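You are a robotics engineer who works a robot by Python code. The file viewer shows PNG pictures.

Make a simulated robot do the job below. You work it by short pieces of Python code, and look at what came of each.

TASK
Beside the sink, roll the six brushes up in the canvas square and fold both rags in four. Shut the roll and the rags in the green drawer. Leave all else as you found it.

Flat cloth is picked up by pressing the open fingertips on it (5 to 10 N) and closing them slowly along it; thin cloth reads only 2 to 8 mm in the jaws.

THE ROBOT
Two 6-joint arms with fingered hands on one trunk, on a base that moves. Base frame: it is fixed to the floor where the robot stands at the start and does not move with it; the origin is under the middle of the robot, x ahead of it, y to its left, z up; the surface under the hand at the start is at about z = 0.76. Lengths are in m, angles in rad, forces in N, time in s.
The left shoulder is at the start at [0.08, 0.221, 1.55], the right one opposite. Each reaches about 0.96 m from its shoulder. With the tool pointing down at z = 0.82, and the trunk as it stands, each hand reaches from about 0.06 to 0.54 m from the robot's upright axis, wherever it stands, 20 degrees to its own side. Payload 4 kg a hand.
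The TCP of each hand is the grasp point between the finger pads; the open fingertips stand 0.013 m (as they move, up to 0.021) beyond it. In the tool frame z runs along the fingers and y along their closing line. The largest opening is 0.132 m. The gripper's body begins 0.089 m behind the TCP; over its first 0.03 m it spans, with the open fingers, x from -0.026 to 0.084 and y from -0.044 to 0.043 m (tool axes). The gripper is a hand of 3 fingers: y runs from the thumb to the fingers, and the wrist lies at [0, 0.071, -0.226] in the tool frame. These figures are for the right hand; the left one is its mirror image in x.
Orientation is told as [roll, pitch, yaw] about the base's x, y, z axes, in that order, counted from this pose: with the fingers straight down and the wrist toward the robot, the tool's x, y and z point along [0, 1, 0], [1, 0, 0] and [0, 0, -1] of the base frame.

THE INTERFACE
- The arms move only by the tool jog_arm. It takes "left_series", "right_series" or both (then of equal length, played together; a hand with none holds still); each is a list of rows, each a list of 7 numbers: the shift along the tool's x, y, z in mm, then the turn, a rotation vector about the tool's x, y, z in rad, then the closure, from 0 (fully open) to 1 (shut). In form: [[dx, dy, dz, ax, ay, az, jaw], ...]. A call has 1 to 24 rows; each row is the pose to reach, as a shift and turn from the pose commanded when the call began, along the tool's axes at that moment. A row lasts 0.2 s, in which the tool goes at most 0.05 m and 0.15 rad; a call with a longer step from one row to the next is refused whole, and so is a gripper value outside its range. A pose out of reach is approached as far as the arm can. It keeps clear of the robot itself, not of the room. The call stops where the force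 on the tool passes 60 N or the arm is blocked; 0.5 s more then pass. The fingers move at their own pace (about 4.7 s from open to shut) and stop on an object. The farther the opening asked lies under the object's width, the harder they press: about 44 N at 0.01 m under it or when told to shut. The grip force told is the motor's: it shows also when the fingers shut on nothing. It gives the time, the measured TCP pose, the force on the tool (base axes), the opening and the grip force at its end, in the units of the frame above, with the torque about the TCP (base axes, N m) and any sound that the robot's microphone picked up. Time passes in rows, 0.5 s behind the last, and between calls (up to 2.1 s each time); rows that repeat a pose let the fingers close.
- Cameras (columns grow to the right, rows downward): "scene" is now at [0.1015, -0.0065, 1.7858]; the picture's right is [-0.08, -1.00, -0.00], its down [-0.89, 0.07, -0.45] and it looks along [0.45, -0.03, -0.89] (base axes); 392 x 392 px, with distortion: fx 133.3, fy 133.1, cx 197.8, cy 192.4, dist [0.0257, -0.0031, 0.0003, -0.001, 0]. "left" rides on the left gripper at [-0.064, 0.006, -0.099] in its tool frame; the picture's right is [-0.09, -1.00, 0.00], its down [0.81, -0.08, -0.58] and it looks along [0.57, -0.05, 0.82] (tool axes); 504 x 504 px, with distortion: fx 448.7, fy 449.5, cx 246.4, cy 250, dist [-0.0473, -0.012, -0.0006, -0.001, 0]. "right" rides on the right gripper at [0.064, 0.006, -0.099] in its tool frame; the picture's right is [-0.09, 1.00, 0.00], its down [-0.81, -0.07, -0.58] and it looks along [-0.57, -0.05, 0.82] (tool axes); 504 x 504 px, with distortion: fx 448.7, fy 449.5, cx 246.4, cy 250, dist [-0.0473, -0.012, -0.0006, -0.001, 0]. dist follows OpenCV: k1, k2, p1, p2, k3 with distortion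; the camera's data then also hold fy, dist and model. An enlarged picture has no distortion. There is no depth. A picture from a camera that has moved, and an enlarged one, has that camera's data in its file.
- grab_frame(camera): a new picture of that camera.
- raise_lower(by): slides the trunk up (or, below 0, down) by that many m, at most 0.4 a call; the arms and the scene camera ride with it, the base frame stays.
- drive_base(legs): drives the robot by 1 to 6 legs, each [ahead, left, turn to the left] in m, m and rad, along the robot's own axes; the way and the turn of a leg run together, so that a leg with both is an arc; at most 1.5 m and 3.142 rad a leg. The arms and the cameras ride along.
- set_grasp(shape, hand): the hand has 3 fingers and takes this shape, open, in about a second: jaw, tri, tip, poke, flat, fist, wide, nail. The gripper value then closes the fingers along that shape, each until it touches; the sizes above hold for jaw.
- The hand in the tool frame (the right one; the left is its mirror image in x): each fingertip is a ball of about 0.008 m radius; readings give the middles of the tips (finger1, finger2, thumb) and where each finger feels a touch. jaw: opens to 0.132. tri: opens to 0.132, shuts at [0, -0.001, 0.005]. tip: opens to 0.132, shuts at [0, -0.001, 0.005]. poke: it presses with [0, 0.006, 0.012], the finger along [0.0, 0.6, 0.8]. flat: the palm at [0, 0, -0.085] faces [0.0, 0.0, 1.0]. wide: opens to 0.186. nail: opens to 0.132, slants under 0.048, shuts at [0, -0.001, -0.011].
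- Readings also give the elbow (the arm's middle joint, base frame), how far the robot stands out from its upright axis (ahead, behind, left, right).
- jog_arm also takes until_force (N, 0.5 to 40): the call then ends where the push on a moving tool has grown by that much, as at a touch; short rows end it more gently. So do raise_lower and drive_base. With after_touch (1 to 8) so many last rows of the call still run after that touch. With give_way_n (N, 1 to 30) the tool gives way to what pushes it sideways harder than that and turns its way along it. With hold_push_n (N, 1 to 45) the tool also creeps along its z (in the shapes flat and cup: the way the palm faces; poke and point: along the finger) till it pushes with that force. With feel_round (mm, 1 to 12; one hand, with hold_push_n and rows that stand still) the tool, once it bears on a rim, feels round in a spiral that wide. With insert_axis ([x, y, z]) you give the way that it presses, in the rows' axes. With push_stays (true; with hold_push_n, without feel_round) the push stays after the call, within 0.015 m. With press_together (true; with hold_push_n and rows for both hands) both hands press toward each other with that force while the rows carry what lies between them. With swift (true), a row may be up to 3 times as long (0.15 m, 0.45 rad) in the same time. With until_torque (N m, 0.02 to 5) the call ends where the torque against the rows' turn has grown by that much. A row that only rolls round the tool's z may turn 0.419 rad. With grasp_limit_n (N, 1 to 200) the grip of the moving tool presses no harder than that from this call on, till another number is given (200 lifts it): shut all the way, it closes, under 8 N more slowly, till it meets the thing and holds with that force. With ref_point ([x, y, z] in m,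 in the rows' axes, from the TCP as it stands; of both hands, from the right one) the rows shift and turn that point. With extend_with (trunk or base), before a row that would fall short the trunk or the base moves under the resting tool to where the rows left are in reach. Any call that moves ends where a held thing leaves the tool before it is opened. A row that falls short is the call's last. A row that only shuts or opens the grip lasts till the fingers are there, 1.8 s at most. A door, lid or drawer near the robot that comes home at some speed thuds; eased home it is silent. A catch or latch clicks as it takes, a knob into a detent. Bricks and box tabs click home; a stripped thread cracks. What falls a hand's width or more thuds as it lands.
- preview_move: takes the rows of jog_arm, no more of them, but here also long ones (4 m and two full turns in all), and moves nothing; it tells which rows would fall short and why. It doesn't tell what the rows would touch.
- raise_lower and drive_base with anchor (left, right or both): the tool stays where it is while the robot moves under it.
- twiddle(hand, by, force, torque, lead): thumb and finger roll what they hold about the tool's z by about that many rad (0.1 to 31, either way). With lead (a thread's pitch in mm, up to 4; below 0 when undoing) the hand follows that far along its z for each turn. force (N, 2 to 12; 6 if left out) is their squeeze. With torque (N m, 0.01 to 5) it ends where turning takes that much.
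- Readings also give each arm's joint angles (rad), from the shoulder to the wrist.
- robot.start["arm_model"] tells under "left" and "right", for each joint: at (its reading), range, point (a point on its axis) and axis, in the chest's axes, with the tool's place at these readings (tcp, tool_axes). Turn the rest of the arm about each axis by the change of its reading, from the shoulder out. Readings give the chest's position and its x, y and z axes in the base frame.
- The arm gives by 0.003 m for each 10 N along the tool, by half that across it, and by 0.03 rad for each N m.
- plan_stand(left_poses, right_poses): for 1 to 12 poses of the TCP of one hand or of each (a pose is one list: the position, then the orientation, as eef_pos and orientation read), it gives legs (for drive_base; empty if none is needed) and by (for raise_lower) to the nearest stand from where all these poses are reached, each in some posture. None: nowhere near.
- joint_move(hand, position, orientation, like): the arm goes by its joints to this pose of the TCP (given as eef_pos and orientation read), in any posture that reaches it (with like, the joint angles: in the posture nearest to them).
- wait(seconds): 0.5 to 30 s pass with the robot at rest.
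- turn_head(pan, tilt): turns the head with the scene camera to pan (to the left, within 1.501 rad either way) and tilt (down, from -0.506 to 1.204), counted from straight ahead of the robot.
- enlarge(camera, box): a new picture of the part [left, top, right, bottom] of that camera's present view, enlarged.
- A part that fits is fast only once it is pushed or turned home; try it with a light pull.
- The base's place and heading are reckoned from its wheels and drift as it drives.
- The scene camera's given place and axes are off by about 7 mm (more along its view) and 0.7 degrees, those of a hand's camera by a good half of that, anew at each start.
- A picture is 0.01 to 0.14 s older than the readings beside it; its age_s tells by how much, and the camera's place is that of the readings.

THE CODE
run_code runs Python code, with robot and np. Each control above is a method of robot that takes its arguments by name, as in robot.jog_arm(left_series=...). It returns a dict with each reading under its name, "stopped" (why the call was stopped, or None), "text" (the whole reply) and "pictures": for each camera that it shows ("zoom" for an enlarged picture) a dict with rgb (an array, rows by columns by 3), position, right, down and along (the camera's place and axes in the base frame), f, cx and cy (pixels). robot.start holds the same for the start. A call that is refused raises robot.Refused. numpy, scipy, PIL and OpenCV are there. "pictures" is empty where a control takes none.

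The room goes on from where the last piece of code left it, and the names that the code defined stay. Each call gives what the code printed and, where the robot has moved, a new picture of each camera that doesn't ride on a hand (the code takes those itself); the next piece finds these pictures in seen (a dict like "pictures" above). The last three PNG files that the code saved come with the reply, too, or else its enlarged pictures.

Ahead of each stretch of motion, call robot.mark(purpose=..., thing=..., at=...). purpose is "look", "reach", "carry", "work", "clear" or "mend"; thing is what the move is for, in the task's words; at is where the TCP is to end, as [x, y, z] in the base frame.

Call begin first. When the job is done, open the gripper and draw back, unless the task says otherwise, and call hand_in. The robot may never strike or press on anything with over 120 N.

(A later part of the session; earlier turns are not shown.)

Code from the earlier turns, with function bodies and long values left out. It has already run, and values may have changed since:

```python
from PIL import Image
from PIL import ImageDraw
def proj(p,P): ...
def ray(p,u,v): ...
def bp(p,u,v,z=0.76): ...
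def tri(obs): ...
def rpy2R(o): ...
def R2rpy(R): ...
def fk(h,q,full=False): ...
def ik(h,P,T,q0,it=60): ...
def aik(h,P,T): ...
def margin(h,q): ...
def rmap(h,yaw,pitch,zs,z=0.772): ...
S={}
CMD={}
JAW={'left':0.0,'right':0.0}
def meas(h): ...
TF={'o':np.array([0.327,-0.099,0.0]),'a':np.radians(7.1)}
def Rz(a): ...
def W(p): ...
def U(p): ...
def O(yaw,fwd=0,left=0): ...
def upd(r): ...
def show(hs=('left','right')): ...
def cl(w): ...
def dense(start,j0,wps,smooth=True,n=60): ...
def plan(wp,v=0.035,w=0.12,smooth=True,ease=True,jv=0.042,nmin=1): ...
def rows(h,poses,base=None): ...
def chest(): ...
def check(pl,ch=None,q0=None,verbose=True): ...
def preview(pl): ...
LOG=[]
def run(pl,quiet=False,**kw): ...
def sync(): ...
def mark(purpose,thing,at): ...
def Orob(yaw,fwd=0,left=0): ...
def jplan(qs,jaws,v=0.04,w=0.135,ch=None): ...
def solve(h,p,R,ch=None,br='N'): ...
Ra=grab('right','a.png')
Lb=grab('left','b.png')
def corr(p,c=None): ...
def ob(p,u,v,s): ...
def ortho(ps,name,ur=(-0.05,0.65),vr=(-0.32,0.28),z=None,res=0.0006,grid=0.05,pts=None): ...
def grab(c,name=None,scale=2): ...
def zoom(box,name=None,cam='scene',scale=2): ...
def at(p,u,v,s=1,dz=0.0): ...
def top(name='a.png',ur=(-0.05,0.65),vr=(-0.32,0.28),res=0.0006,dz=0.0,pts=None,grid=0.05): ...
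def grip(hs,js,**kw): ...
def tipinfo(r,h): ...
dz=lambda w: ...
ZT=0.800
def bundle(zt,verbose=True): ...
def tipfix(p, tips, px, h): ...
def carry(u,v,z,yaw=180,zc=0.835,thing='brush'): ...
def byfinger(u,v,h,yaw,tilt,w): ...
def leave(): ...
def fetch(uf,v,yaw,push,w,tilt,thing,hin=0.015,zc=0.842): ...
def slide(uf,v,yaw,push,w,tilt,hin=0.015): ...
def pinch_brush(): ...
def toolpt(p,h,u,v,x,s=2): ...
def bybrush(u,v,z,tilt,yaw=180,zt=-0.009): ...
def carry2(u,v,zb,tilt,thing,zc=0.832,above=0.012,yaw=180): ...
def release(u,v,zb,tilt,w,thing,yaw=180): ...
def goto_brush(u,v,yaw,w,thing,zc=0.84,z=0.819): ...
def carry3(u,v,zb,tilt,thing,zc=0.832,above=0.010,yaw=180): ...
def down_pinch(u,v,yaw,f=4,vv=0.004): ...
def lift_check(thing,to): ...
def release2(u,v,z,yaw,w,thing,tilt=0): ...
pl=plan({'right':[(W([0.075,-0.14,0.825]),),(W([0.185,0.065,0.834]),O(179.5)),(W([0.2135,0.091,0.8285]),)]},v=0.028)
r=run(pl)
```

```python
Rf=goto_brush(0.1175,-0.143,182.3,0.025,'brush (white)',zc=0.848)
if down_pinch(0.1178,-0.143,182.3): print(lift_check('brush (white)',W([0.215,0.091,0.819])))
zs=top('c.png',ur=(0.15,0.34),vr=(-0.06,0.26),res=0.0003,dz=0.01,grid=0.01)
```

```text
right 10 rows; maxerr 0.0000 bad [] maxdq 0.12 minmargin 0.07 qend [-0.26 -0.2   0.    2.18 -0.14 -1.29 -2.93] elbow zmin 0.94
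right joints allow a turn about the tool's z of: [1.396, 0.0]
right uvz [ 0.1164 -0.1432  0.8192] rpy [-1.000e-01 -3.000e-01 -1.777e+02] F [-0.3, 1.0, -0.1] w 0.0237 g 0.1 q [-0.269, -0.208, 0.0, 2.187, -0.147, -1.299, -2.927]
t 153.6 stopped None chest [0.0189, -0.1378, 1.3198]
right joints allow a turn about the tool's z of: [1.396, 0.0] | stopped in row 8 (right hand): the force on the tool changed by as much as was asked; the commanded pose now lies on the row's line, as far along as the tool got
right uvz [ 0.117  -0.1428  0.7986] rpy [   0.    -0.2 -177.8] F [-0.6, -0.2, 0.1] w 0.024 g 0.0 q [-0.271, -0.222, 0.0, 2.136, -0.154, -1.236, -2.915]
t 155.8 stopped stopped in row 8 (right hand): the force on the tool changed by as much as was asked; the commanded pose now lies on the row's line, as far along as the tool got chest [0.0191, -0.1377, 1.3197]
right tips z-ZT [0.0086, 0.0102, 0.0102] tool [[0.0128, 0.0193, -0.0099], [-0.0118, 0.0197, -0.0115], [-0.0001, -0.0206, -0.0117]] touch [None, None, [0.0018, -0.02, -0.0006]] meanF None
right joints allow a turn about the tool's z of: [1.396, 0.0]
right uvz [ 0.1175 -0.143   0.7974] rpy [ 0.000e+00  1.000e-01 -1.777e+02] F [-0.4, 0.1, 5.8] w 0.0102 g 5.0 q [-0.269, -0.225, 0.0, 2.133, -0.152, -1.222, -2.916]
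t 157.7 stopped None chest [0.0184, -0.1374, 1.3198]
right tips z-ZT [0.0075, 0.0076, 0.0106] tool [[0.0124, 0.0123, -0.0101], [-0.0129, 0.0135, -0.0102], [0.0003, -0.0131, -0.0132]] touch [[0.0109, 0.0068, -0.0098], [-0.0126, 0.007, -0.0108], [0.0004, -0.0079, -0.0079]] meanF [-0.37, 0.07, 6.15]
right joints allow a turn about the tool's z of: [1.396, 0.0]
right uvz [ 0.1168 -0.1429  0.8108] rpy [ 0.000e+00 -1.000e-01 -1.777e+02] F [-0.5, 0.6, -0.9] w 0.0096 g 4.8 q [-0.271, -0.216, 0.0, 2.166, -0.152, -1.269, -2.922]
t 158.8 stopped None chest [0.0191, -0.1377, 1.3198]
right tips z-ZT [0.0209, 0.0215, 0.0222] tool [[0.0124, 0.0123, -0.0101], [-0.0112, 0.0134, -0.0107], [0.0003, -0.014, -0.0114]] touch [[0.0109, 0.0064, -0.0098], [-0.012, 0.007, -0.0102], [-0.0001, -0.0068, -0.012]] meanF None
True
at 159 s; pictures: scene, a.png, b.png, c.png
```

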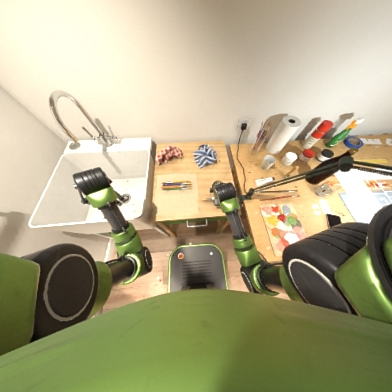

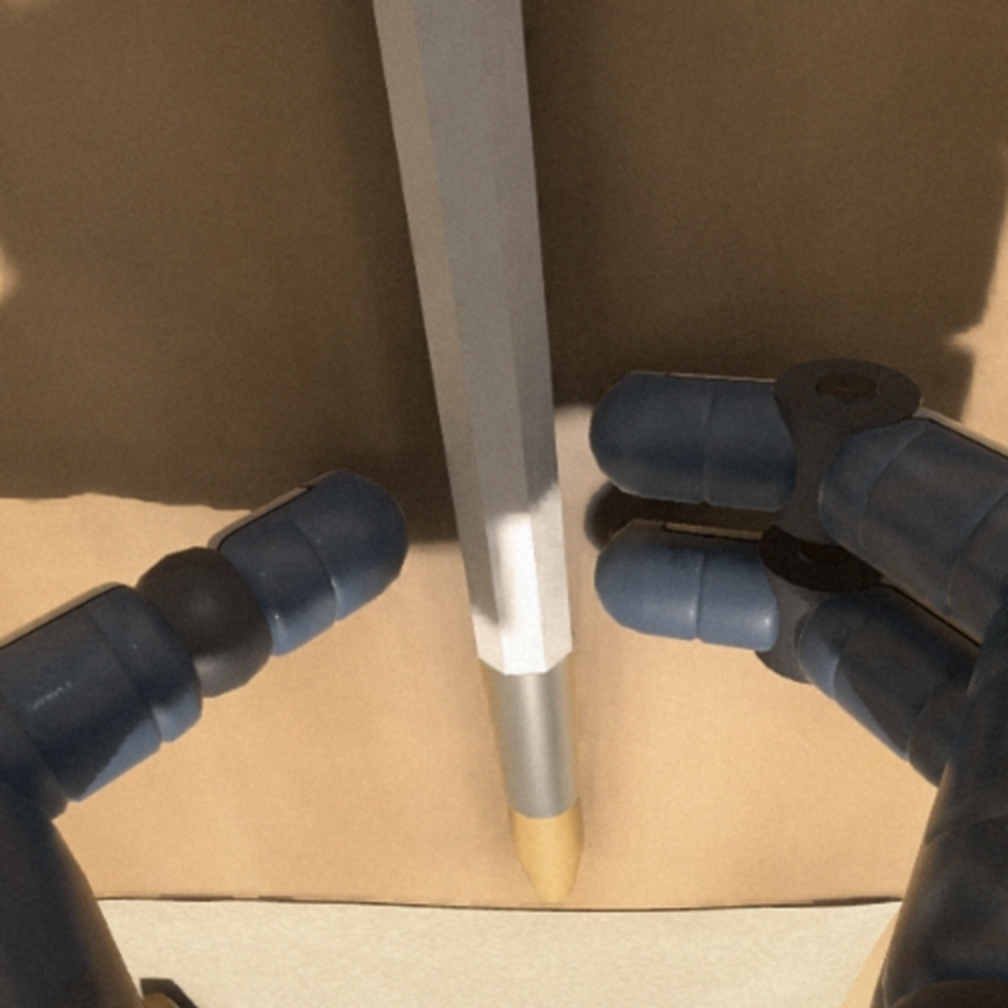

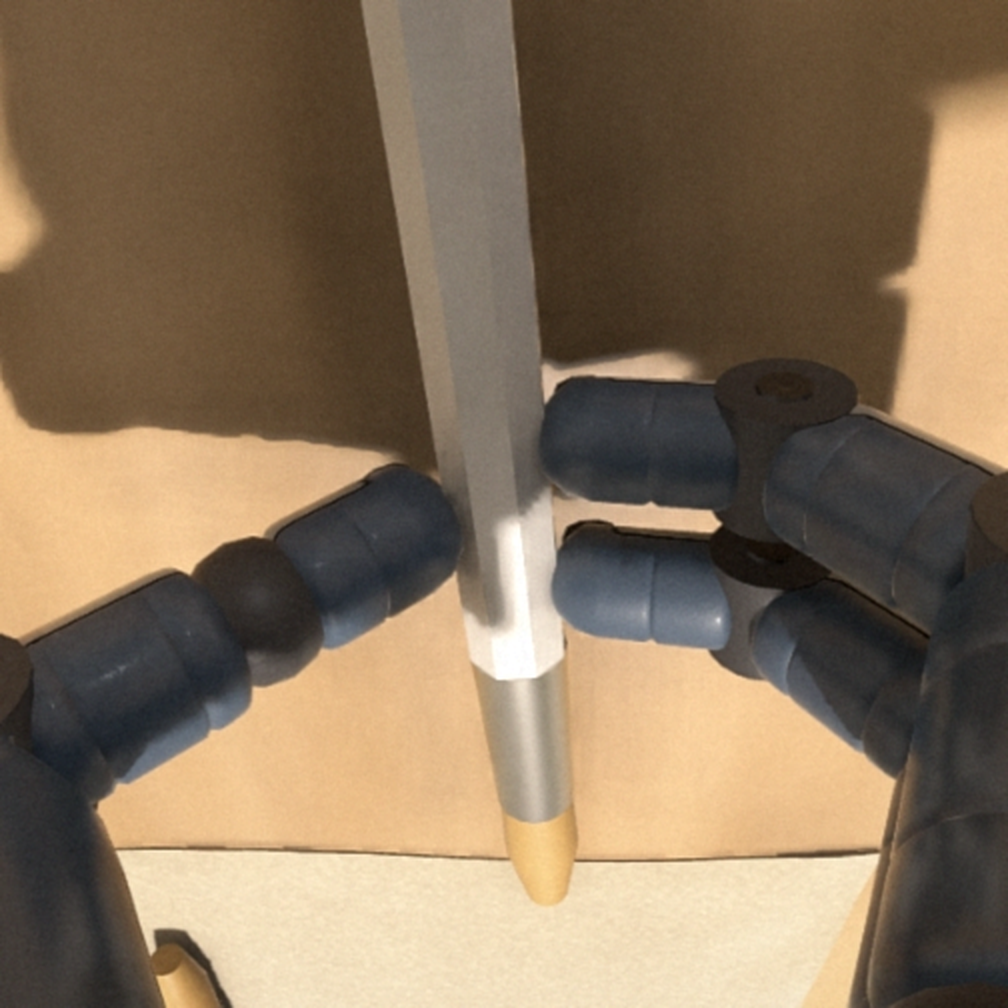

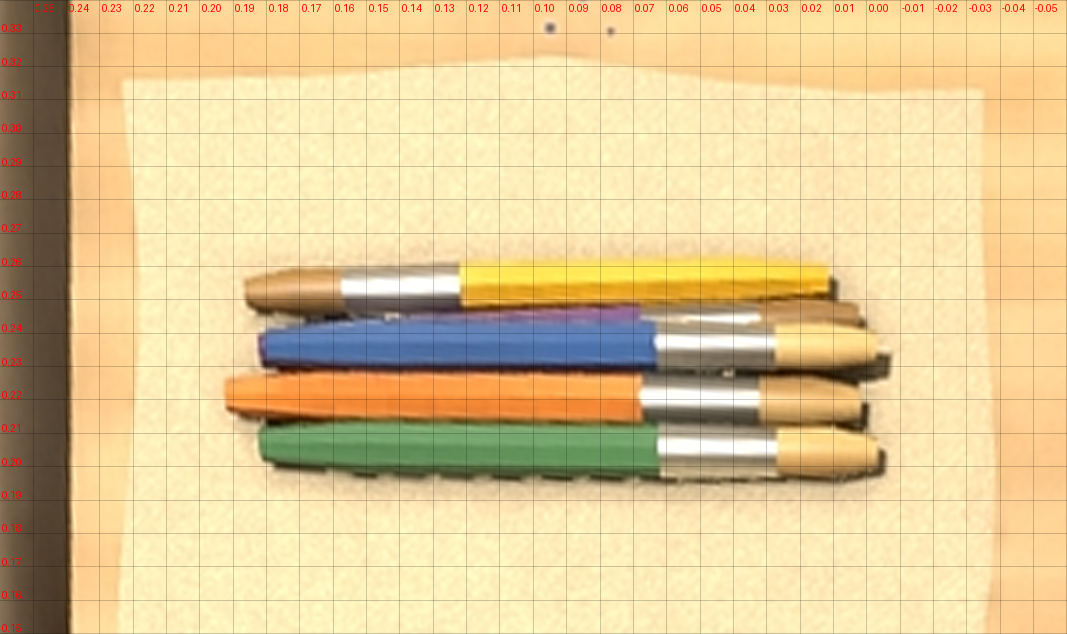

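```python
r=carry3(0.2168,0.092,0.830,23,'brush (white)',yaw=179.5,zc=0.836,above=0.008)
if not r['stopped']:
    Rf=release(0.2168,0.092,0.829,23,0.021,'brush (white)',yaw=179.5)
```

```text
right 11 rows; maxerr 0.0000 bad [] maxdq 0.09 minmargin 0.09 qend [-0.81  0.15  0.    1.68 -0.82 -1.08 -2.22] elbow zmin 0.94
right joints allow a turn about the tool's z of: [1.571, -0.524]
right uvz [0.2197 0.0926 0.8291] rpy [  0.   23.1 179.5] F [-1.0, 0.5, 0.2] w 0.0096 g 4.5 q [-0.819, 0.15, 0.0, 1.691, -0.829, -1.087, -2.218]
t 161.5 stopped None chest [0.0194, -0.1369, 1.3198]
right tips z-ZT [0.0336, 0.0337, 0.0451] tool [[0.0124, 0.0123, -0.0101], [-0.0112, 0.0134, -0.0107], [0.0003, -0.014, -0.0114]] touch [[0.0103, 0.0066, -0.0094], [-0.0123, 0.007, -0.0094], [0.0, -0.0077, -0.0109]] meanF None
right joints allow a turn about the tool's z of: [1.571, -0.524]
right tips z-ZT [0.0246, 0.0248, 0.0362] tool [[0.0124, 0.0123, -0.0101], [-0.0112, 0.0134, -0.0107], [0.0003, -0.014, -0.0114]] touch [[0.011, 0.0073, -0.0098], [-0.0121, 0.007, -0.01], [0.0001, -0.0065, -0.0113]] meanF None
right joints allow a turn about the tool's z of: [1.571, -0.524]
right uvz [0.2197 0.0927 0.8204] rpy [-1.000e-01  2.310e+01  1.795e+02] F [-0.7, 1.1, 0.4] w 0.0198 g 0.0 q [-0.819, 0.147, 0.0, 1.67, -0.84, -1.07, -2.197]
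t 163.6 stopped None chest [0.0194, -0.1369, 1.3198]
right tips z-ZT [0.022, 0.0216, 0.0392] tool [[0.0126, 0.0192, -0.0099], [-0.0122, 0.0192, -0.0095], [0.0001, -0.0192, -0.0122]] touch None meanF [-0.74, 1.24, 0.32]
at 164 s; pictures: scene, a.png
```

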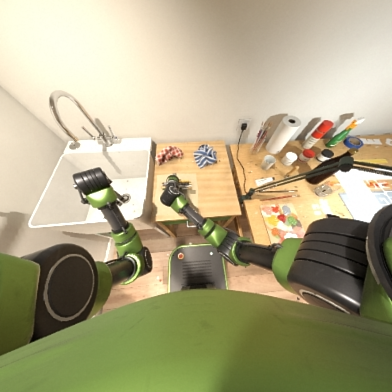

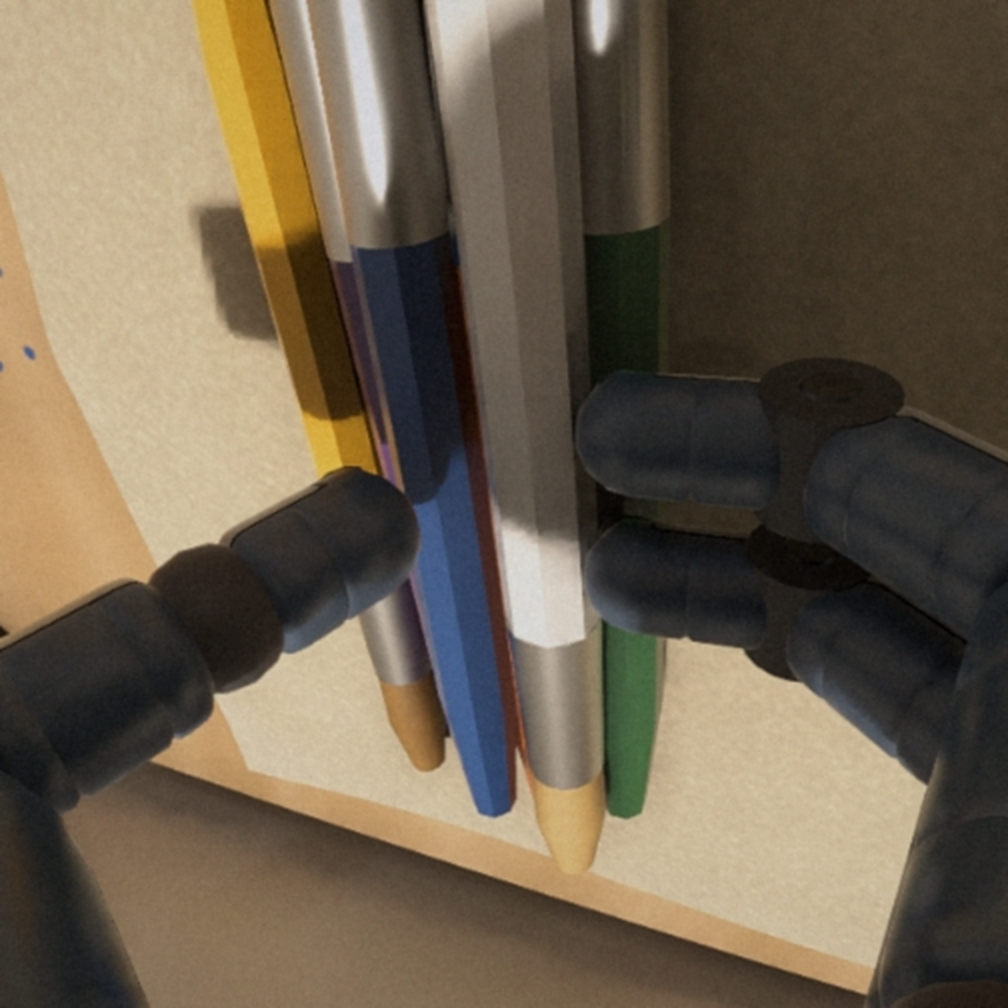

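```python
def lineplane(p,a,b,s):
    q=corr(p); n=np.cross(ray(q,(a[0]+.5)/s-.5,(a[1]+.5)/s-.5),ray(q,(b[0]+.5)/s-.5,(b[1]+.5)/s-.5)); return n,n@q['position']
n1,d1=lineplane(Ra,(100,790),(600,757),2); n2,d2=lineplane(Lb,(270,560),(700,975),2)
ax=Rz(TF['a'])[:,0]
for u in (0.1,0.3): print('rim',U(np.linalg.solve(np.array([n1,n2,ax]),[d1,d2,ax@W([u,0,0])])))
mark('reach','canvas (far edge)',W([0.305,0.008,0.815]))
p=U(CMD['right'][0])
pl=plan({'right':[(W(p+[-0.005,0,0.008]),),(W([0.218,0.085,0.856]),O(180,18)),(W([0.265,0.03,0.872]),O(180,5))]},v=0.025); check(pl); run(pl)
r=upd(robot.set_grasp(shape='jaw',hand='right')); JAW['right']=0.0
Rf=grab('right','a.png')
ortho([Rf],'b.png',ur=(0.15,0.36),vr=(-0.06,0.26),z=ZT+0.0,res=0.0003,grid=0.01);
```

```text
rim [0.1        0.26247397 0.86098755]
rim [0.3        0.26077608 0.86363562]
right 6 rows; maxerr 0.0000 bad [] maxdq 0.13 minmargin 0.37 qend [-0.55  0.32  0.    1.69 -0.39 -1.33 -2.64] elbow zmin 0.95
right joints allow a turn about the tool's z of: [1.222, -0.349]
right uvz [0.2646 0.0304 0.8715] rpy [-1.000e-01  4.800e+00 -1.799e+02] F [-1.1, 1.1, -0.4] w 0.0202 g 0.1 q [-0.559, 0.318, 0.0, 1.707, -0.389, -1.337, -2.635]
t 165.4 stopped None chest [0.02, -0.1369, 1.3198]
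at 166 s; pictures: scene, a.png, b.png
```

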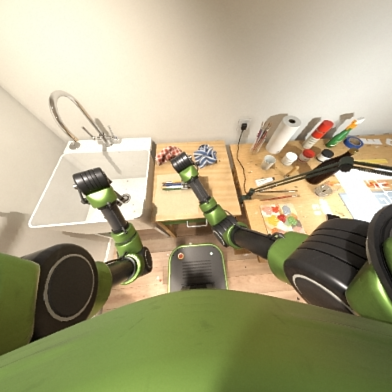

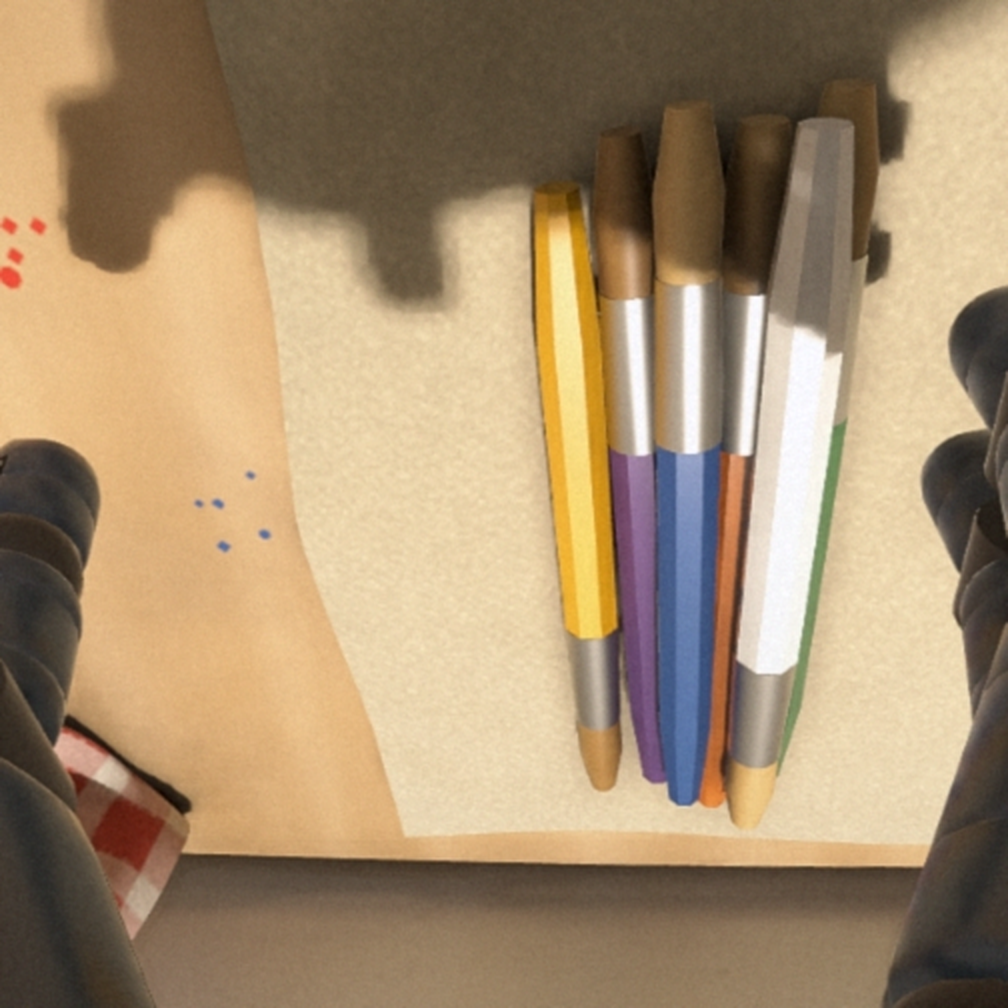

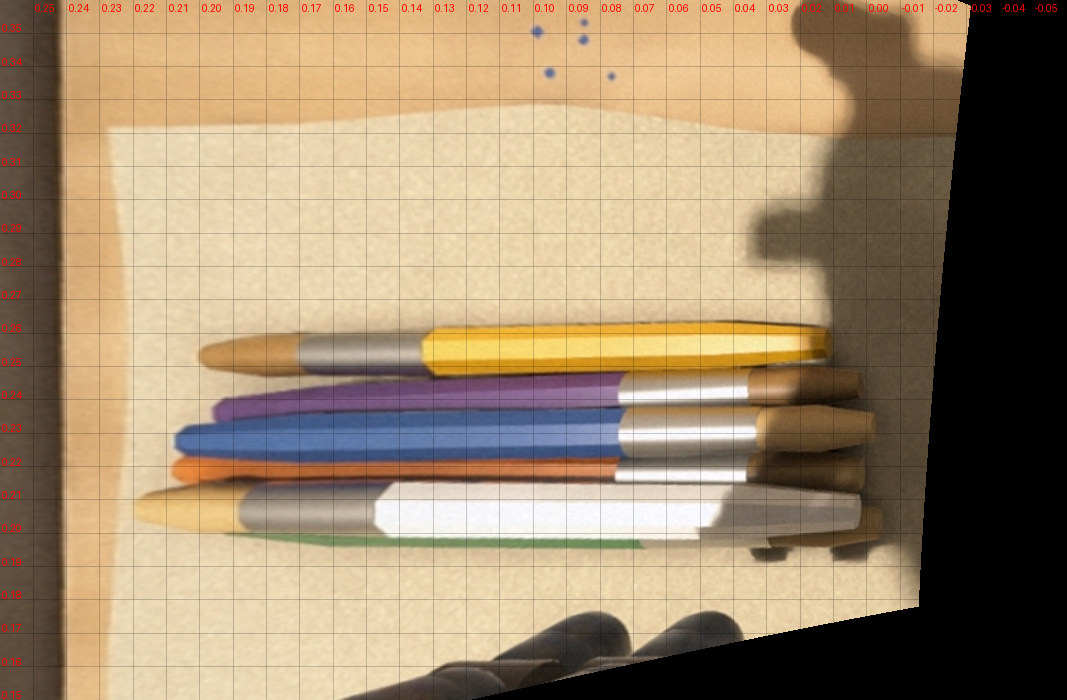

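```python
for yl in (-180,-175,-170,-165):
    print(yl,[np.round(solve('left',W([u,0.178,z]),O(yl,t)),2)[[4,5,6]].tolist() for u,z,t in((0.298,0.815,3),(0.22,0.85,-10),(0.06,0.815,3))])
YL=-168
wp={'right':[(W([0.28,0.02,0.866]),O(180,4),cl(0.085)),(W([0.293,0.01,0.85]),O(180,3),cl(0.04)),(W([0.296,0.008,0.828]),O(180,3),cl(0.021))],
    'left':[(W([0.18,0.26,0.935]),O(-148,2),cl(0.036)),(W([0.28,0.185,0.885]),O(YL,3),cl(0.026)),(W([0.298,0.178,0.828]),O(YL,3),cl(0.021))]}
pl=plan(wp,v=0.035,jv=0.045); check(pl); preview(pl);
```

```text
-180 [[-0.07, -1.16, -3.04], [-0.05, -1.54, -3.05], [-0.15, -1.16, -2.93]]
-175 [[-0.14, -1.17, -2.94], [-0.12, -1.55, -2.97], [-0.23, -1.18, -2.81]]
-170 [[-0.21, -1.18, -2.83], [-0.18, -1.56, -2.89], [-0.3, -1.21, -2.7]]
-165 [[-0.28, -1.2, -2.73], [-0.24, -1.57, -2.81], [-0.37, -1.25, -2.59]]
right 20 rows; maxerr 0.0001 bad [] maxdq 0.02 minmargin 0.33 qend [-0.48  0.35  0.    1.53 -0.34 -1.21 -2.66] elbow zmin 0.98
left 20 rows; maxerr 0.0002 bad [] maxdq 0.06 minmargin 0.16 qend [-0.12  0.22  0.    1.71 -0.24 -1.22 -2.8 ] elbow zmin 0.95
min wrist dist 0.155
every row is in reach
left fingertips at the last pose, as now bent (base frame): [[0.568, 0.116, 0.82], [0.576, 0.093, 0.821], [0.631, 0.125, 0.825]]
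right fingertips at the last pose, as now bent (base frame): [[0.548, -0.076, 0.818], [0.545, -0.052, 0.819], [0.692, -0.046, 0.826]]
at 166 s; pictures: scene
```

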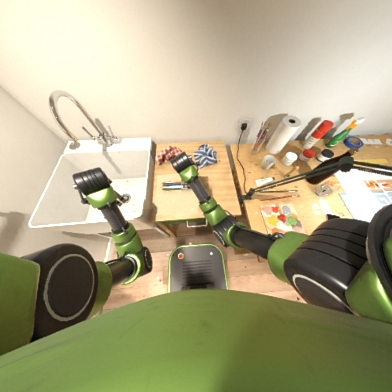

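```python
YL=-174
wp['left']=[(W([0.18,0.26,0.935]),O(-150,2),cl(0.036)),(W([0.28,0.185,0.885]),O(YL,3),cl(0.026)),(W([0.298,0.178,0.828]),O(YL,3),cl(0.021))]
pl=plan(wp,v=0.035,jv=0.045); check(pl); r=run(pl)
Rf=grab('right','a.png'); Lf=grab('left','b.png')
o1=ortho([Rf],None,ur=(0.22,0.36),vr=(-0.06,0.26),res=0.0003); o2=ortho([Lf],None,ur=(0.22,0.36),vr=(-0.06,0.26),res=0.0003)
def ortho2(pa,pb,name,**k):
    ortho([pa],'/tmp/_a.png',**k); ortho([pb],'/tmp/_b.png',**k); a=Image.open('/tmp/_a.png'); b=Image.open('/tmp/_b.png')
    im=Image.new('RGB',(a.width,a.height*2)); im.paste(a,(0,0)); im.paste(b,(0,a.height)); im.save(name)
def tipsU(h):
    p,R=meas(h); return [U(p+R@np.array(t)) for t in S[h+'_fingertips']]
ortho2(Rf,Lf,'c.png',ur=(0.22,0.36),vr=(-0.06,0.26),res=0.0003,grid=0.01,pts=tipsU('left')+tipsU('right'))
```

```text
right 20 rows; maxerr 0.0001 bad [] maxdq 0.02 minmargin 0.33 qend [-0.48  0.35  0.    1.53 -0.34 -1.21 -2.66] elbow zmin 0.98
left 20 rows; maxerr 0.0002 bad [] maxdq 0.06 minmargin 0.05 qend [-0.11  0.22  0.    1.72 -0.16 -1.2  -2.92] elbow zmin 0.95
min wrist dist 0.163
left joints allow a turn about the tool's z of: [0.0, -1.571] | right joints allow a turn about the tool's z of: [1.571, -0.175]
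right uvz [0.2957 0.0082 0.8276] rpy [   0.     3.1 -179.9] F [-0.1, 0.5, 0.1] w 0.0227 g 0.1 q [-0.482, 0.344, 0.0, 1.545, -0.342, -1.211, -2.656]
left uvz [0.2978 0.178  0.8265] rpy [   0.2    3.1 -174. ] F [-0.9, 0.1, 0.9] w 0.0198 g 0.0 q [-0.108, 0.208, 0.0, 1.735, -0.157, -1.204, -2.923]
t 170.9 stopped None chest [0.0207, -0.1372, 1.3198]
at 171 s; pictures: scene, _a.png, _b.png, c.png
```

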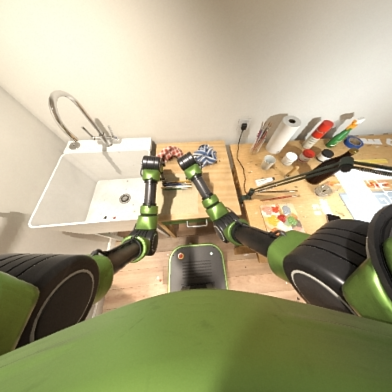

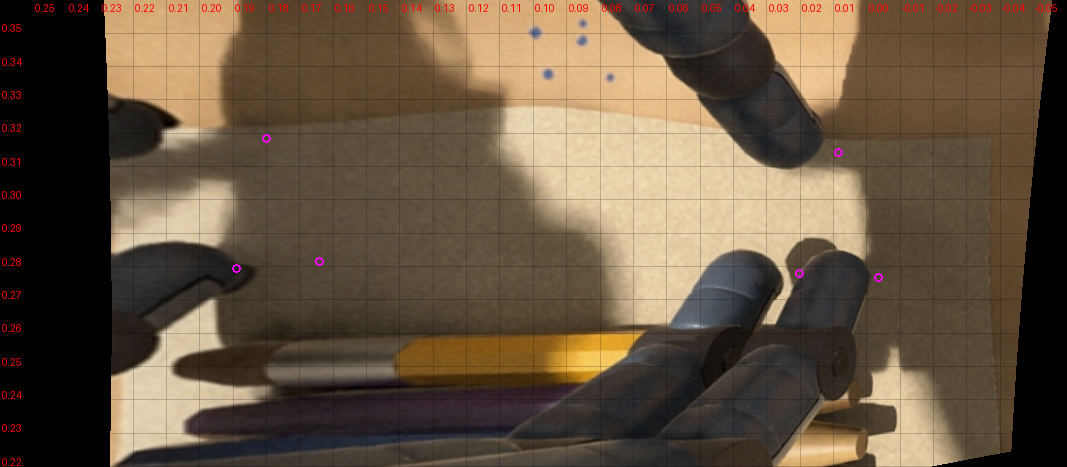

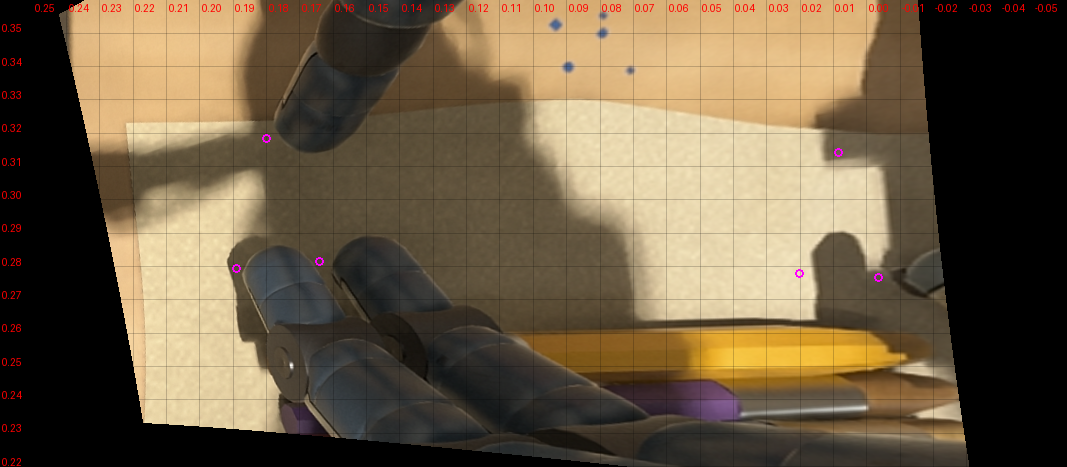

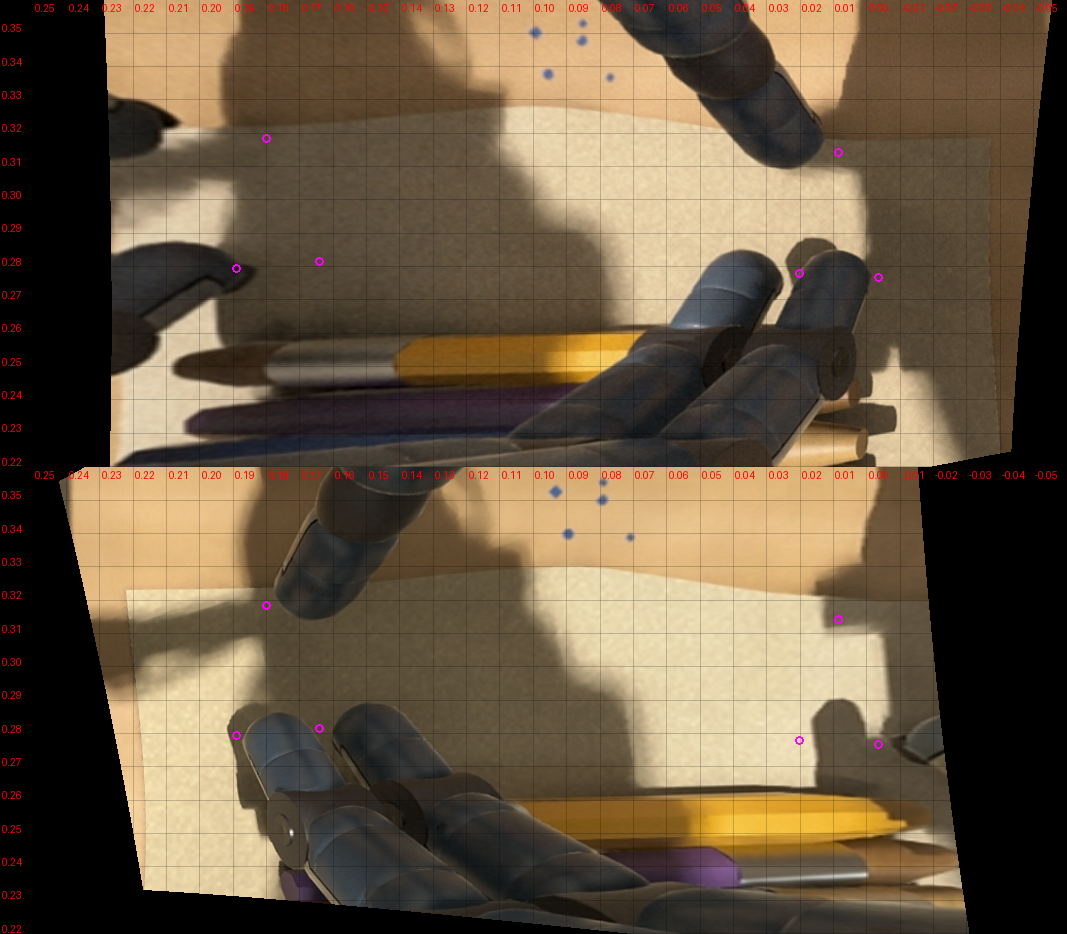

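```python
import inspect
_src_ok=True
def orthoim(ps,**k):
    z=k.pop('z',None); z=ZT if z is None else z
    ur,vr,res,grid,pts=k.get('ur'),k.get('vr'),k.get('res',0.0005),k.get('grid',0.02),k.get('pts')
    im=Image.fromarray(ortho(ps,None,ur,vr,z,res,0,None)); d=ImageDraw.Draw(im,'RGBA')
    if grid:
        for x in np.arange(np.ceil(ur[0]/grid)*grid,ur[1],grid):
            r=(ur[1]-x)/res; d.line([(0,r),(im.width,r)],fill=(0,0,0,50)); d.text((2,r-11),'%.2f'%x,fill=(255,0,0,255))
        for y in np.arange(np.ceil(vr[0]/grid)*grid,vr[1],grid):
            c=(vr[1]-y)/res; d.line([(c,0),(c,im.height)],fill=(0,0,0,50)); d.text((c+2,2),'%.2f'%y,fill=(255,0,0,255))
    for q in (pts or []):
        c=(vr[1]-q[1])/res; r=(ur[1]-q[0])/res; d.ellipse([c-4,r-4,c+4,r+4],outline=(255,0,255,255),width=2)
    return im
def both(name='a.png',s=700):
    L,R_=grab('left'),grab('right'); im=Image.new('RGB',(2*s,s))
    im.paste(Image.fromarray(L['rgb']).resize((s,s),Image.LANCZOS),(0,0)); im.paste(Image.fromarray(R_['rgb']).resize((s,s),Image.LANCZOS),(s,0)); im.save(name); return L,R_
def pinch(hs,keep=None,push=7,lim=12,step=0.004,pre=3):
    """keep[h]: +1 fingers stay put, -1 thumb stays put, 0 both move"""
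    keep=keep or {}; w0={h:0.132*(1-JAW[h]) for h in hs}; n=int(np.ceil((max(w0.values())+0.004)/step)); pl={}
    for h in hs:
        p,R=CMD[h]; y=R[:,1].copy(); y[2]=0; y/=np.linalg.norm(y); rows_=[(p,R,JAW[h])]*pre
        for i in range(1,n+1):
            c=(w0[h]+0.004)*i/n; rows_.append((p+y*keep.get(h,0)*c/2,R,cl(max(w0[h]-c,0))))
        pl[h]=rows_+[rows_[-1]]*2
    r=run(pl,hold_push_n=push,grasp_limit_n=lim)
    for h in hs: tipinfo(r,h)
    return r
pl=plan({'right':[(W([0.296,0.008,0.8155]),)],'left':[(W([0.298,0.178,0.8155]),)]},v=0.005); r=run(pl); tipinfo(r,'right'); tipinfo(r,'left')
r=pinch(['left','right'],{'left':1,'right':1})
both();
```

```text
left joints allow a turn about the tool's z of: [0.0, -1.745] | right joints allow a turn about the tool's z of: [1.571, -0.175]
right uvz [0.2947 0.0079 0.8158] rpy [-1.000e-01  3.200e+00 -1.799e+02] F [0.0, 0.9, 2.4] w 0.0198 g 0.1 q [-0.482, 0.337, 0.0, 1.518, -0.346, -1.18, -2.646]
left uvz [0.2981 0.1782 0.8162] rpy [   0.2    3.1 -174. ] F [-1.6, 0.6, 4.9] w 0.0205 g 0.0 q [-0.106, 0.202, 0.0, 1.709, -0.159, -1.173, -2.918]
t 172.3 stopped None chest [0.0195, -0.1374, 1.3199]
right tips z-ZT [0.0098, 0.0096, 0.0129] tool [[0.0123, 0.0176, 0.005], [-0.0121, 0.018, 0.0052], [0.0003, -0.02, 0.004]] touch None meanF None
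left tips z-ZT [0.01, 0.0106, 0.013] tool [[-0.0117, 0.018, 0.0052], [0.0112, 0.0178, 0.0047], [0.0002, -0.0206, 0.0043]] touch None meanF None
left joints allow a turn about the tool's z of: [0.0, -1.571] | right joints allow a turn about the tool's z of: [1.571, -0.175] | stopped in row 11 (right hand): the held thing left the tool; the commanded pose is now the measured one
left uvz [0.2891 0.1769 0.8153] rpy [   0.4    3.2 -173.9] F [-0.9, -0.2, 2.1] w 0.0 g 11.5 q [-0.112, 0.178, 0.0, 1.74, -0.159, -1.176, -2.913]
right uvz [0.2851 0.0081 0.8118] rpy [-1.0e-01  3.1e+00  1.8e+02] F [-0.7, 0.4, 3.0] w 0.0038 g 12.0 q [-0.49, 0.312, 0.0, 1.543, -0.351, -1.183, -2.635]
t 174.9 stopped stopped in row 11 (right hand): the held thing left the tool; the commanded pose is now the measured one chest [0.0199, -0.1374, 1.3197]
left tips z-ZT [0.0098, 0.0106, 0.0116] tool [[-0.0119, 0.0032, 0.0052], [0.0121, 0.0037, 0.0046], [0.0002, -0.0054, 0.004]] touch None meanF None
right tips z-ZT [0.0094, 0.0084, 0.0123] tool [[0.0123, 0.0048, 0.0021], [-0.012, 0.0043, 0.0032], [0.0, -0.0026, -0.0004]] touch None meanF None
at 175 s; pictures: scene, a.png
```

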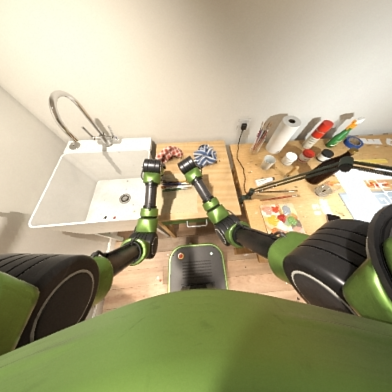

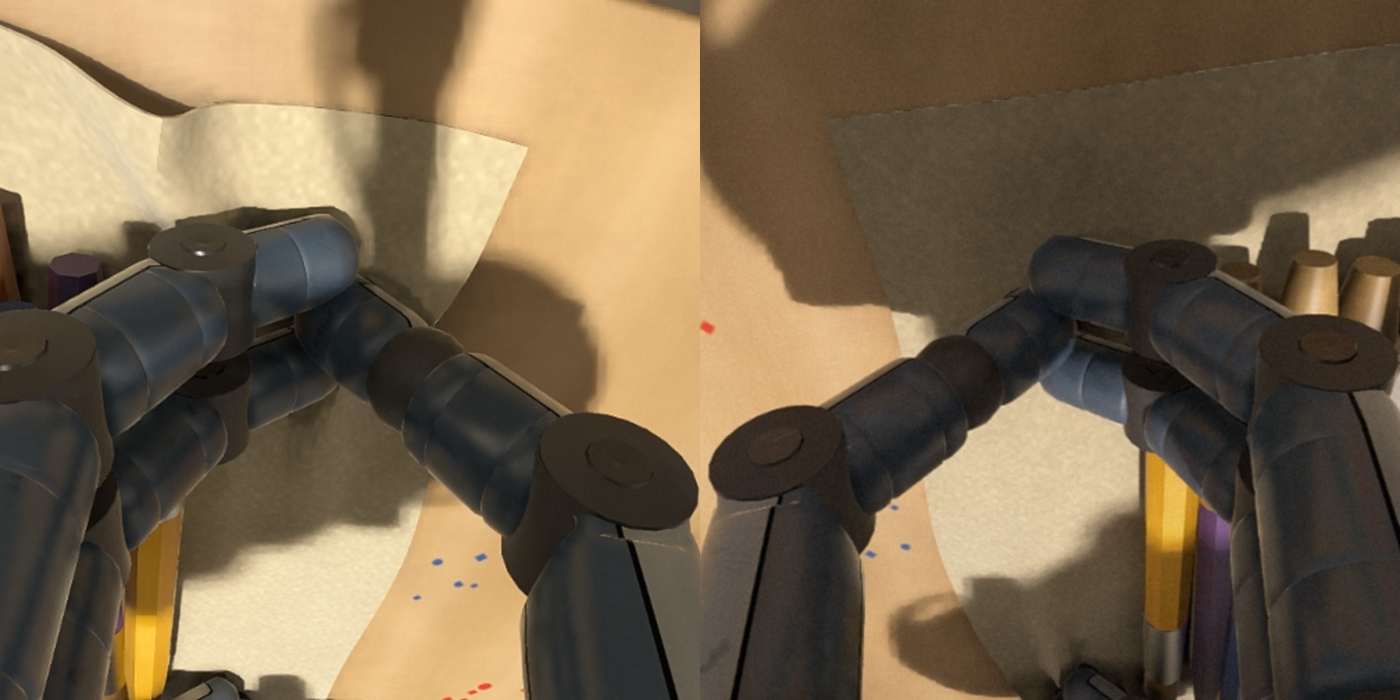

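```python
Lf,Rf=grab('left','a.png'),grab('right')
ims=[orthoim([p],ur=(0.2,0.36),vr=(-0.06,0.26),res=0.0003,grid=0.01,pts=tipsU('left')+tipsU('right')) for p in (Rf,Lf)]
def stack(ims,name,horiz=False):
    if horiz:
        im=Image.new('RGB',(sum(i.width for i in ims),max(i.height for i in ims))); x=0
        for i in ims: im.paste(i,(x,0)); x+=i.width
    else:
        im=Image.new('RGB',(max(i.width for i in ims),sum(i.height for i in ims))); y=0
        for i in ims: im.paste(i,(0,y)); y+=i.height
    im.save(name)
stack(ims,'b.png')
zs=top('c.png',ur=(0.0,0.36),vr=(-0.08,0.28),res=0.0004,grid=0.02)
print(LOG[-1])
```

```text
time: 174.9
left_eef_pos: [0.592, 0.1123, 0.8153]
left_orientation: [0.007, 0.056, -2.911]
left_ft_force: [-0.9, -0.2, 2.1]
left_wrist_torque: [-0.04, -0.06, -0.02]
left_width: 0.0
left_gripper_force: 11.5
left_shape: jaw
left_fingertips: [[-0.0119, 0.0032, 0.0052], [0.0121, 0.0037, 0.0046], [0.0002, -0.0054, 0.004]]
left_joint angles: [-0.112, 0.178, 0.0, 1.74, -0.159, -1.176, -2.913]
left_elbow: [0.174, 0.091, 0.957]
right_eef_pos: [0.6089, -0.0557, 0.8118]
right_orientation: [-0.002, 0.054, -3.018]
right_ft_force: [-0.7, 0.4, 3.0]
right_wrist_torque: [-0.06, 0.06, -0.01]
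right_width: 0.0038
right_gripper_force: 12.0
right_shape: jaw
right_fingertips: [[0.0123, 0.0048, 0.0021], [-0.012, 0.0043, 0.0032], [0.0, -0.0026, -0.0004]]
right_joint angles: [-0.49, 0.312, 0.0, 1.543, -0.351, -1.183, -2.635]
right_elbow: [0.247, -0.2611, 0.975]
left joints allow a turn about the tool's z of: [0.0, -1.571]
right joints allow a turn about the tool's z of: [1.571, -0.175]
trunk travel left (down, up): [-0.572, 0.268]
robot x, y, heading: [0.0159, -0.1353, 0.116]
stands out: [0.65, 0.29, 0.3, 0.32]
chest position: [0.0199, -0.1374, 1.3197]
chest axes: [[0.9929, 0.1189, -0.002], [-0.1189, 0.9929, -0.0004], [0.0019, 0.0006, 1.0]]
head pan, tilt: [-0.077, 1.096]
stopped in row 11 (right hand): the held thing left the tool; the commanded pose is now the measured one
at 175 s; pictures: a.png, b.png, c.png
```

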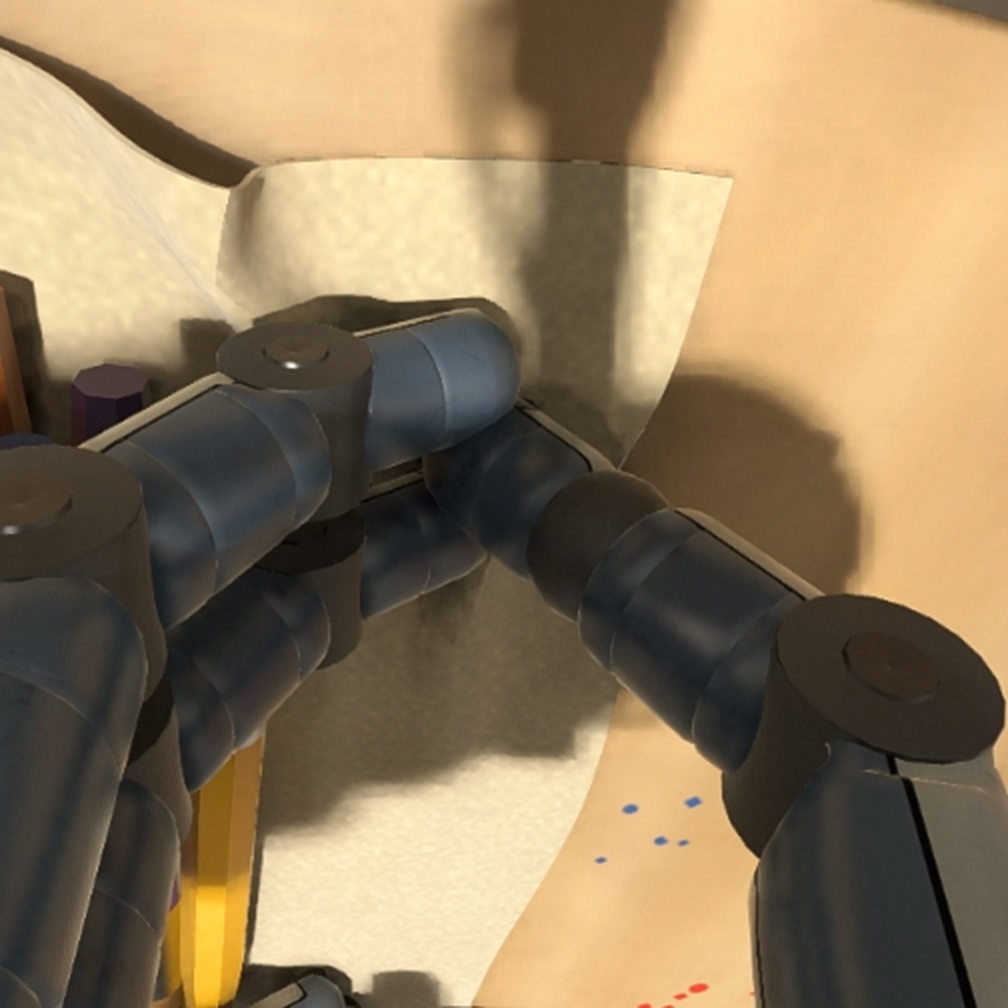

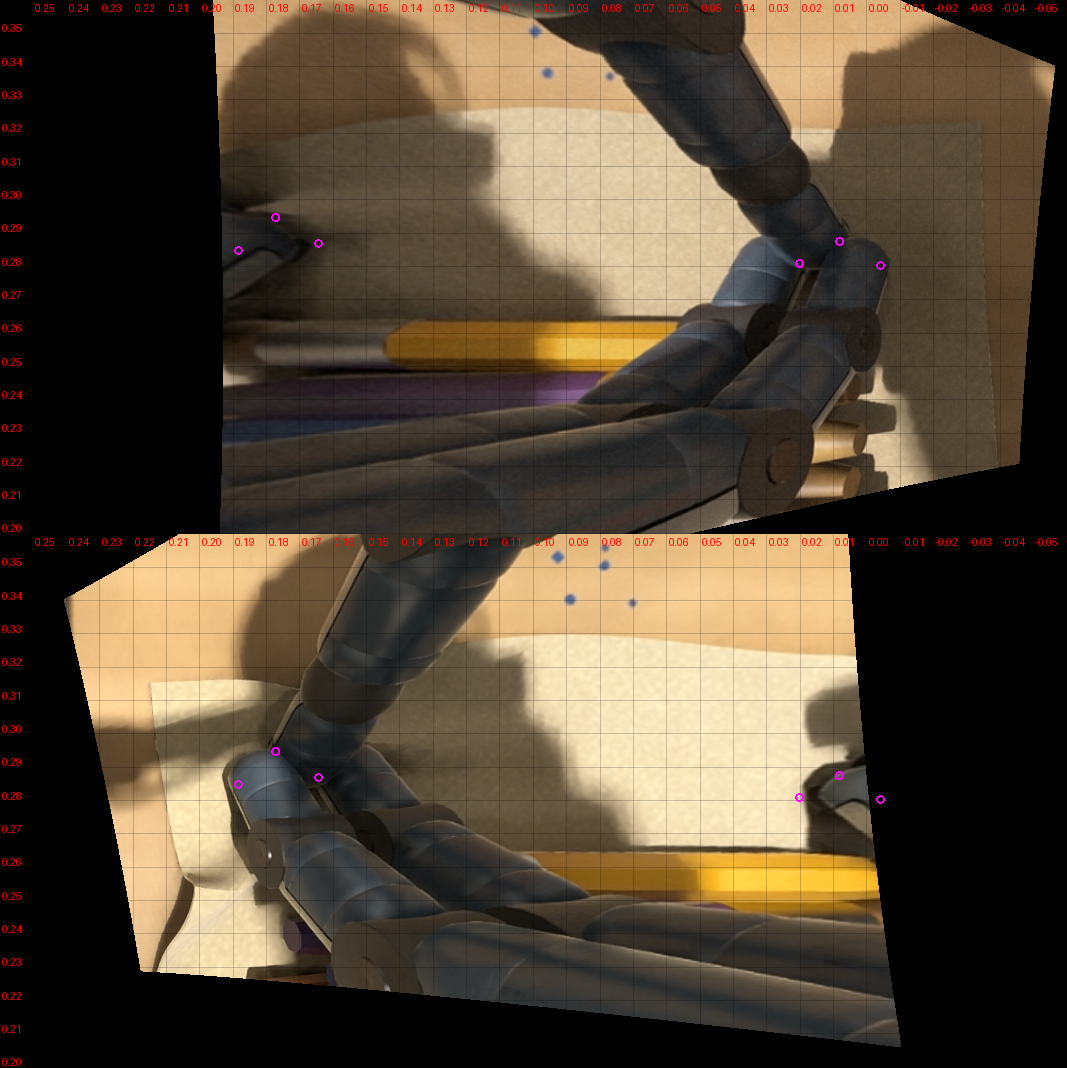

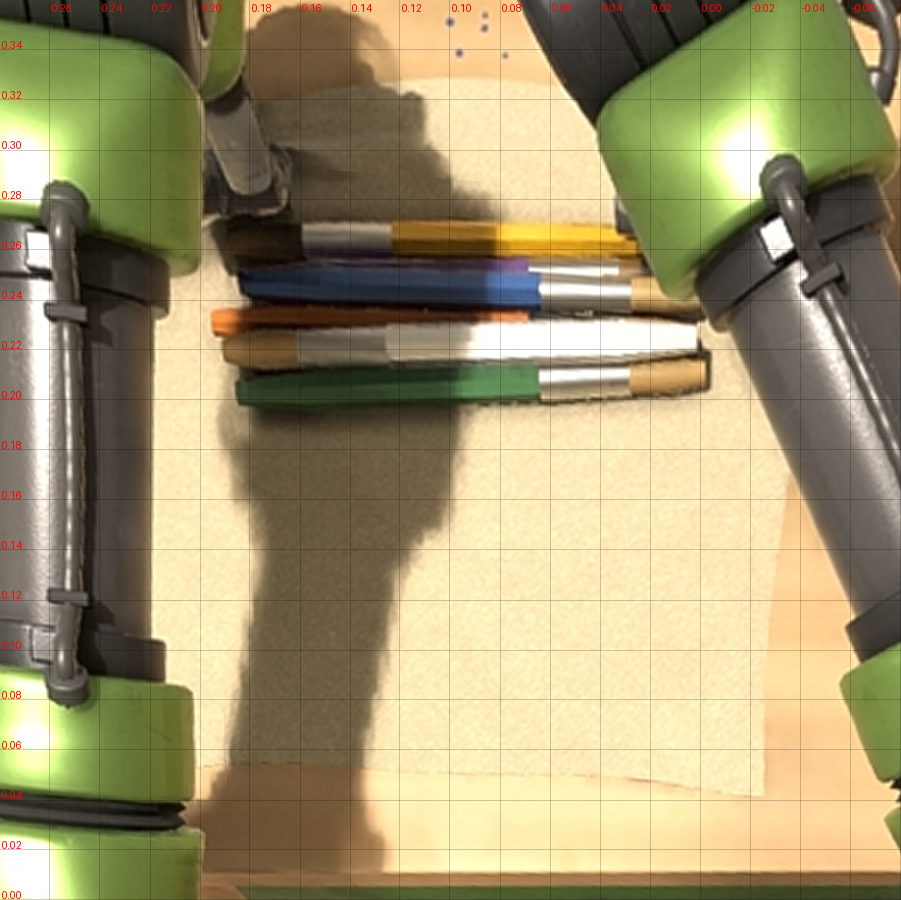

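```python
JAW['left']=JAW['right']=1.0
pL,pR=U(CMD['left'][0]),U(CMD['right'][0])
mark('mend','brushes (shift the pile on the canvas)',W([0.231,0.028,0.818]))
wp={'right':[(W([pR[0]+0.002,pR[1],0.826]),O(180,2),cl(0.004)),(W([0.275,0.014,0.852]),O(180,1),cl(0.04)),(W([0.233,0.028,0.852]),O(180,1),cl(0.078))],
    'left':[(W([pL[0]+0.002,pL[1],0.828]),O(YL,2),cl(0.004)),(W([0.277,0.175,0.852]),O(-176,1),cl(0.04)),(W([0.231,0.172,0.852]),O(-177,1),cl(0.078))]}
pl=plan(wp,v=0.02,jv=0.045); check(pl); r=preview(pl)
full=plan({h:wp[h]+[(wp[h][-1][0]-[0,0,0.034],),(wp[h][-1][0]-[0,0,0.034]-Rz(TF['a'])[:,0]*0.036,)] for h in wp},v=0.02); check(full); r=preview(full)
```

```text
right 15 rows; maxerr 0.0002 bad [] maxdq 0.03 minmargin 0.33 qend [-0.57  0.27  0.    1.72 -0.36 -1.38 -2.62] elbow zmin 0.97
left 15 rows; maxerr 0.0002 bad [] maxdq 0.03 minmargin 0.03 qend [-0.13  0.09  0.    1.96 -0.13 -1.35 -2.97] elbow zmin 0.95
min wrist dist 0.140
every row is in reach
left fingertips at the last pose, as now bent (base frame): [[0.531, 0.112, 0.846], [0.534, 0.088, 0.846], [0.538, 0.101, 0.849]]
right fingertips at the last pose, as now bent (base frame): [[0.551, -0.055, 0.849], [0.549, -0.031, 0.849], [0.557, -0.043, 0.851]]
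right 19 rows; maxerr 0.0002 bad [] maxdq 0.06 minmargin 0.33 qend [-0.61  0.17  0.    1.76 -0.39 -1.33 -2.56] elbow zmin 0.96
left 19 rows; maxerr 0.0002 bad [] maxdq 0.06 minmargin 0.03 qend [-0.14 -0.03  0.    2.   -0.14 -1.27 -2.95] elbow zmin 0.94
min wrist dist 0.140
every row is in reach
left fingertips at the last pose, as now bent (base frame): [[0.496, 0.107, 0.812], [0.499, 0.083, 0.812], [0.503, 0.096, 0.814]]
right fingertips at the last pose, as now bent (base frame): [[0.515, -0.06, 0.815], [0.513, -0.036, 0.815], [0.522, -0.047, 0.817]]
at 175 s; pictures: scene
```

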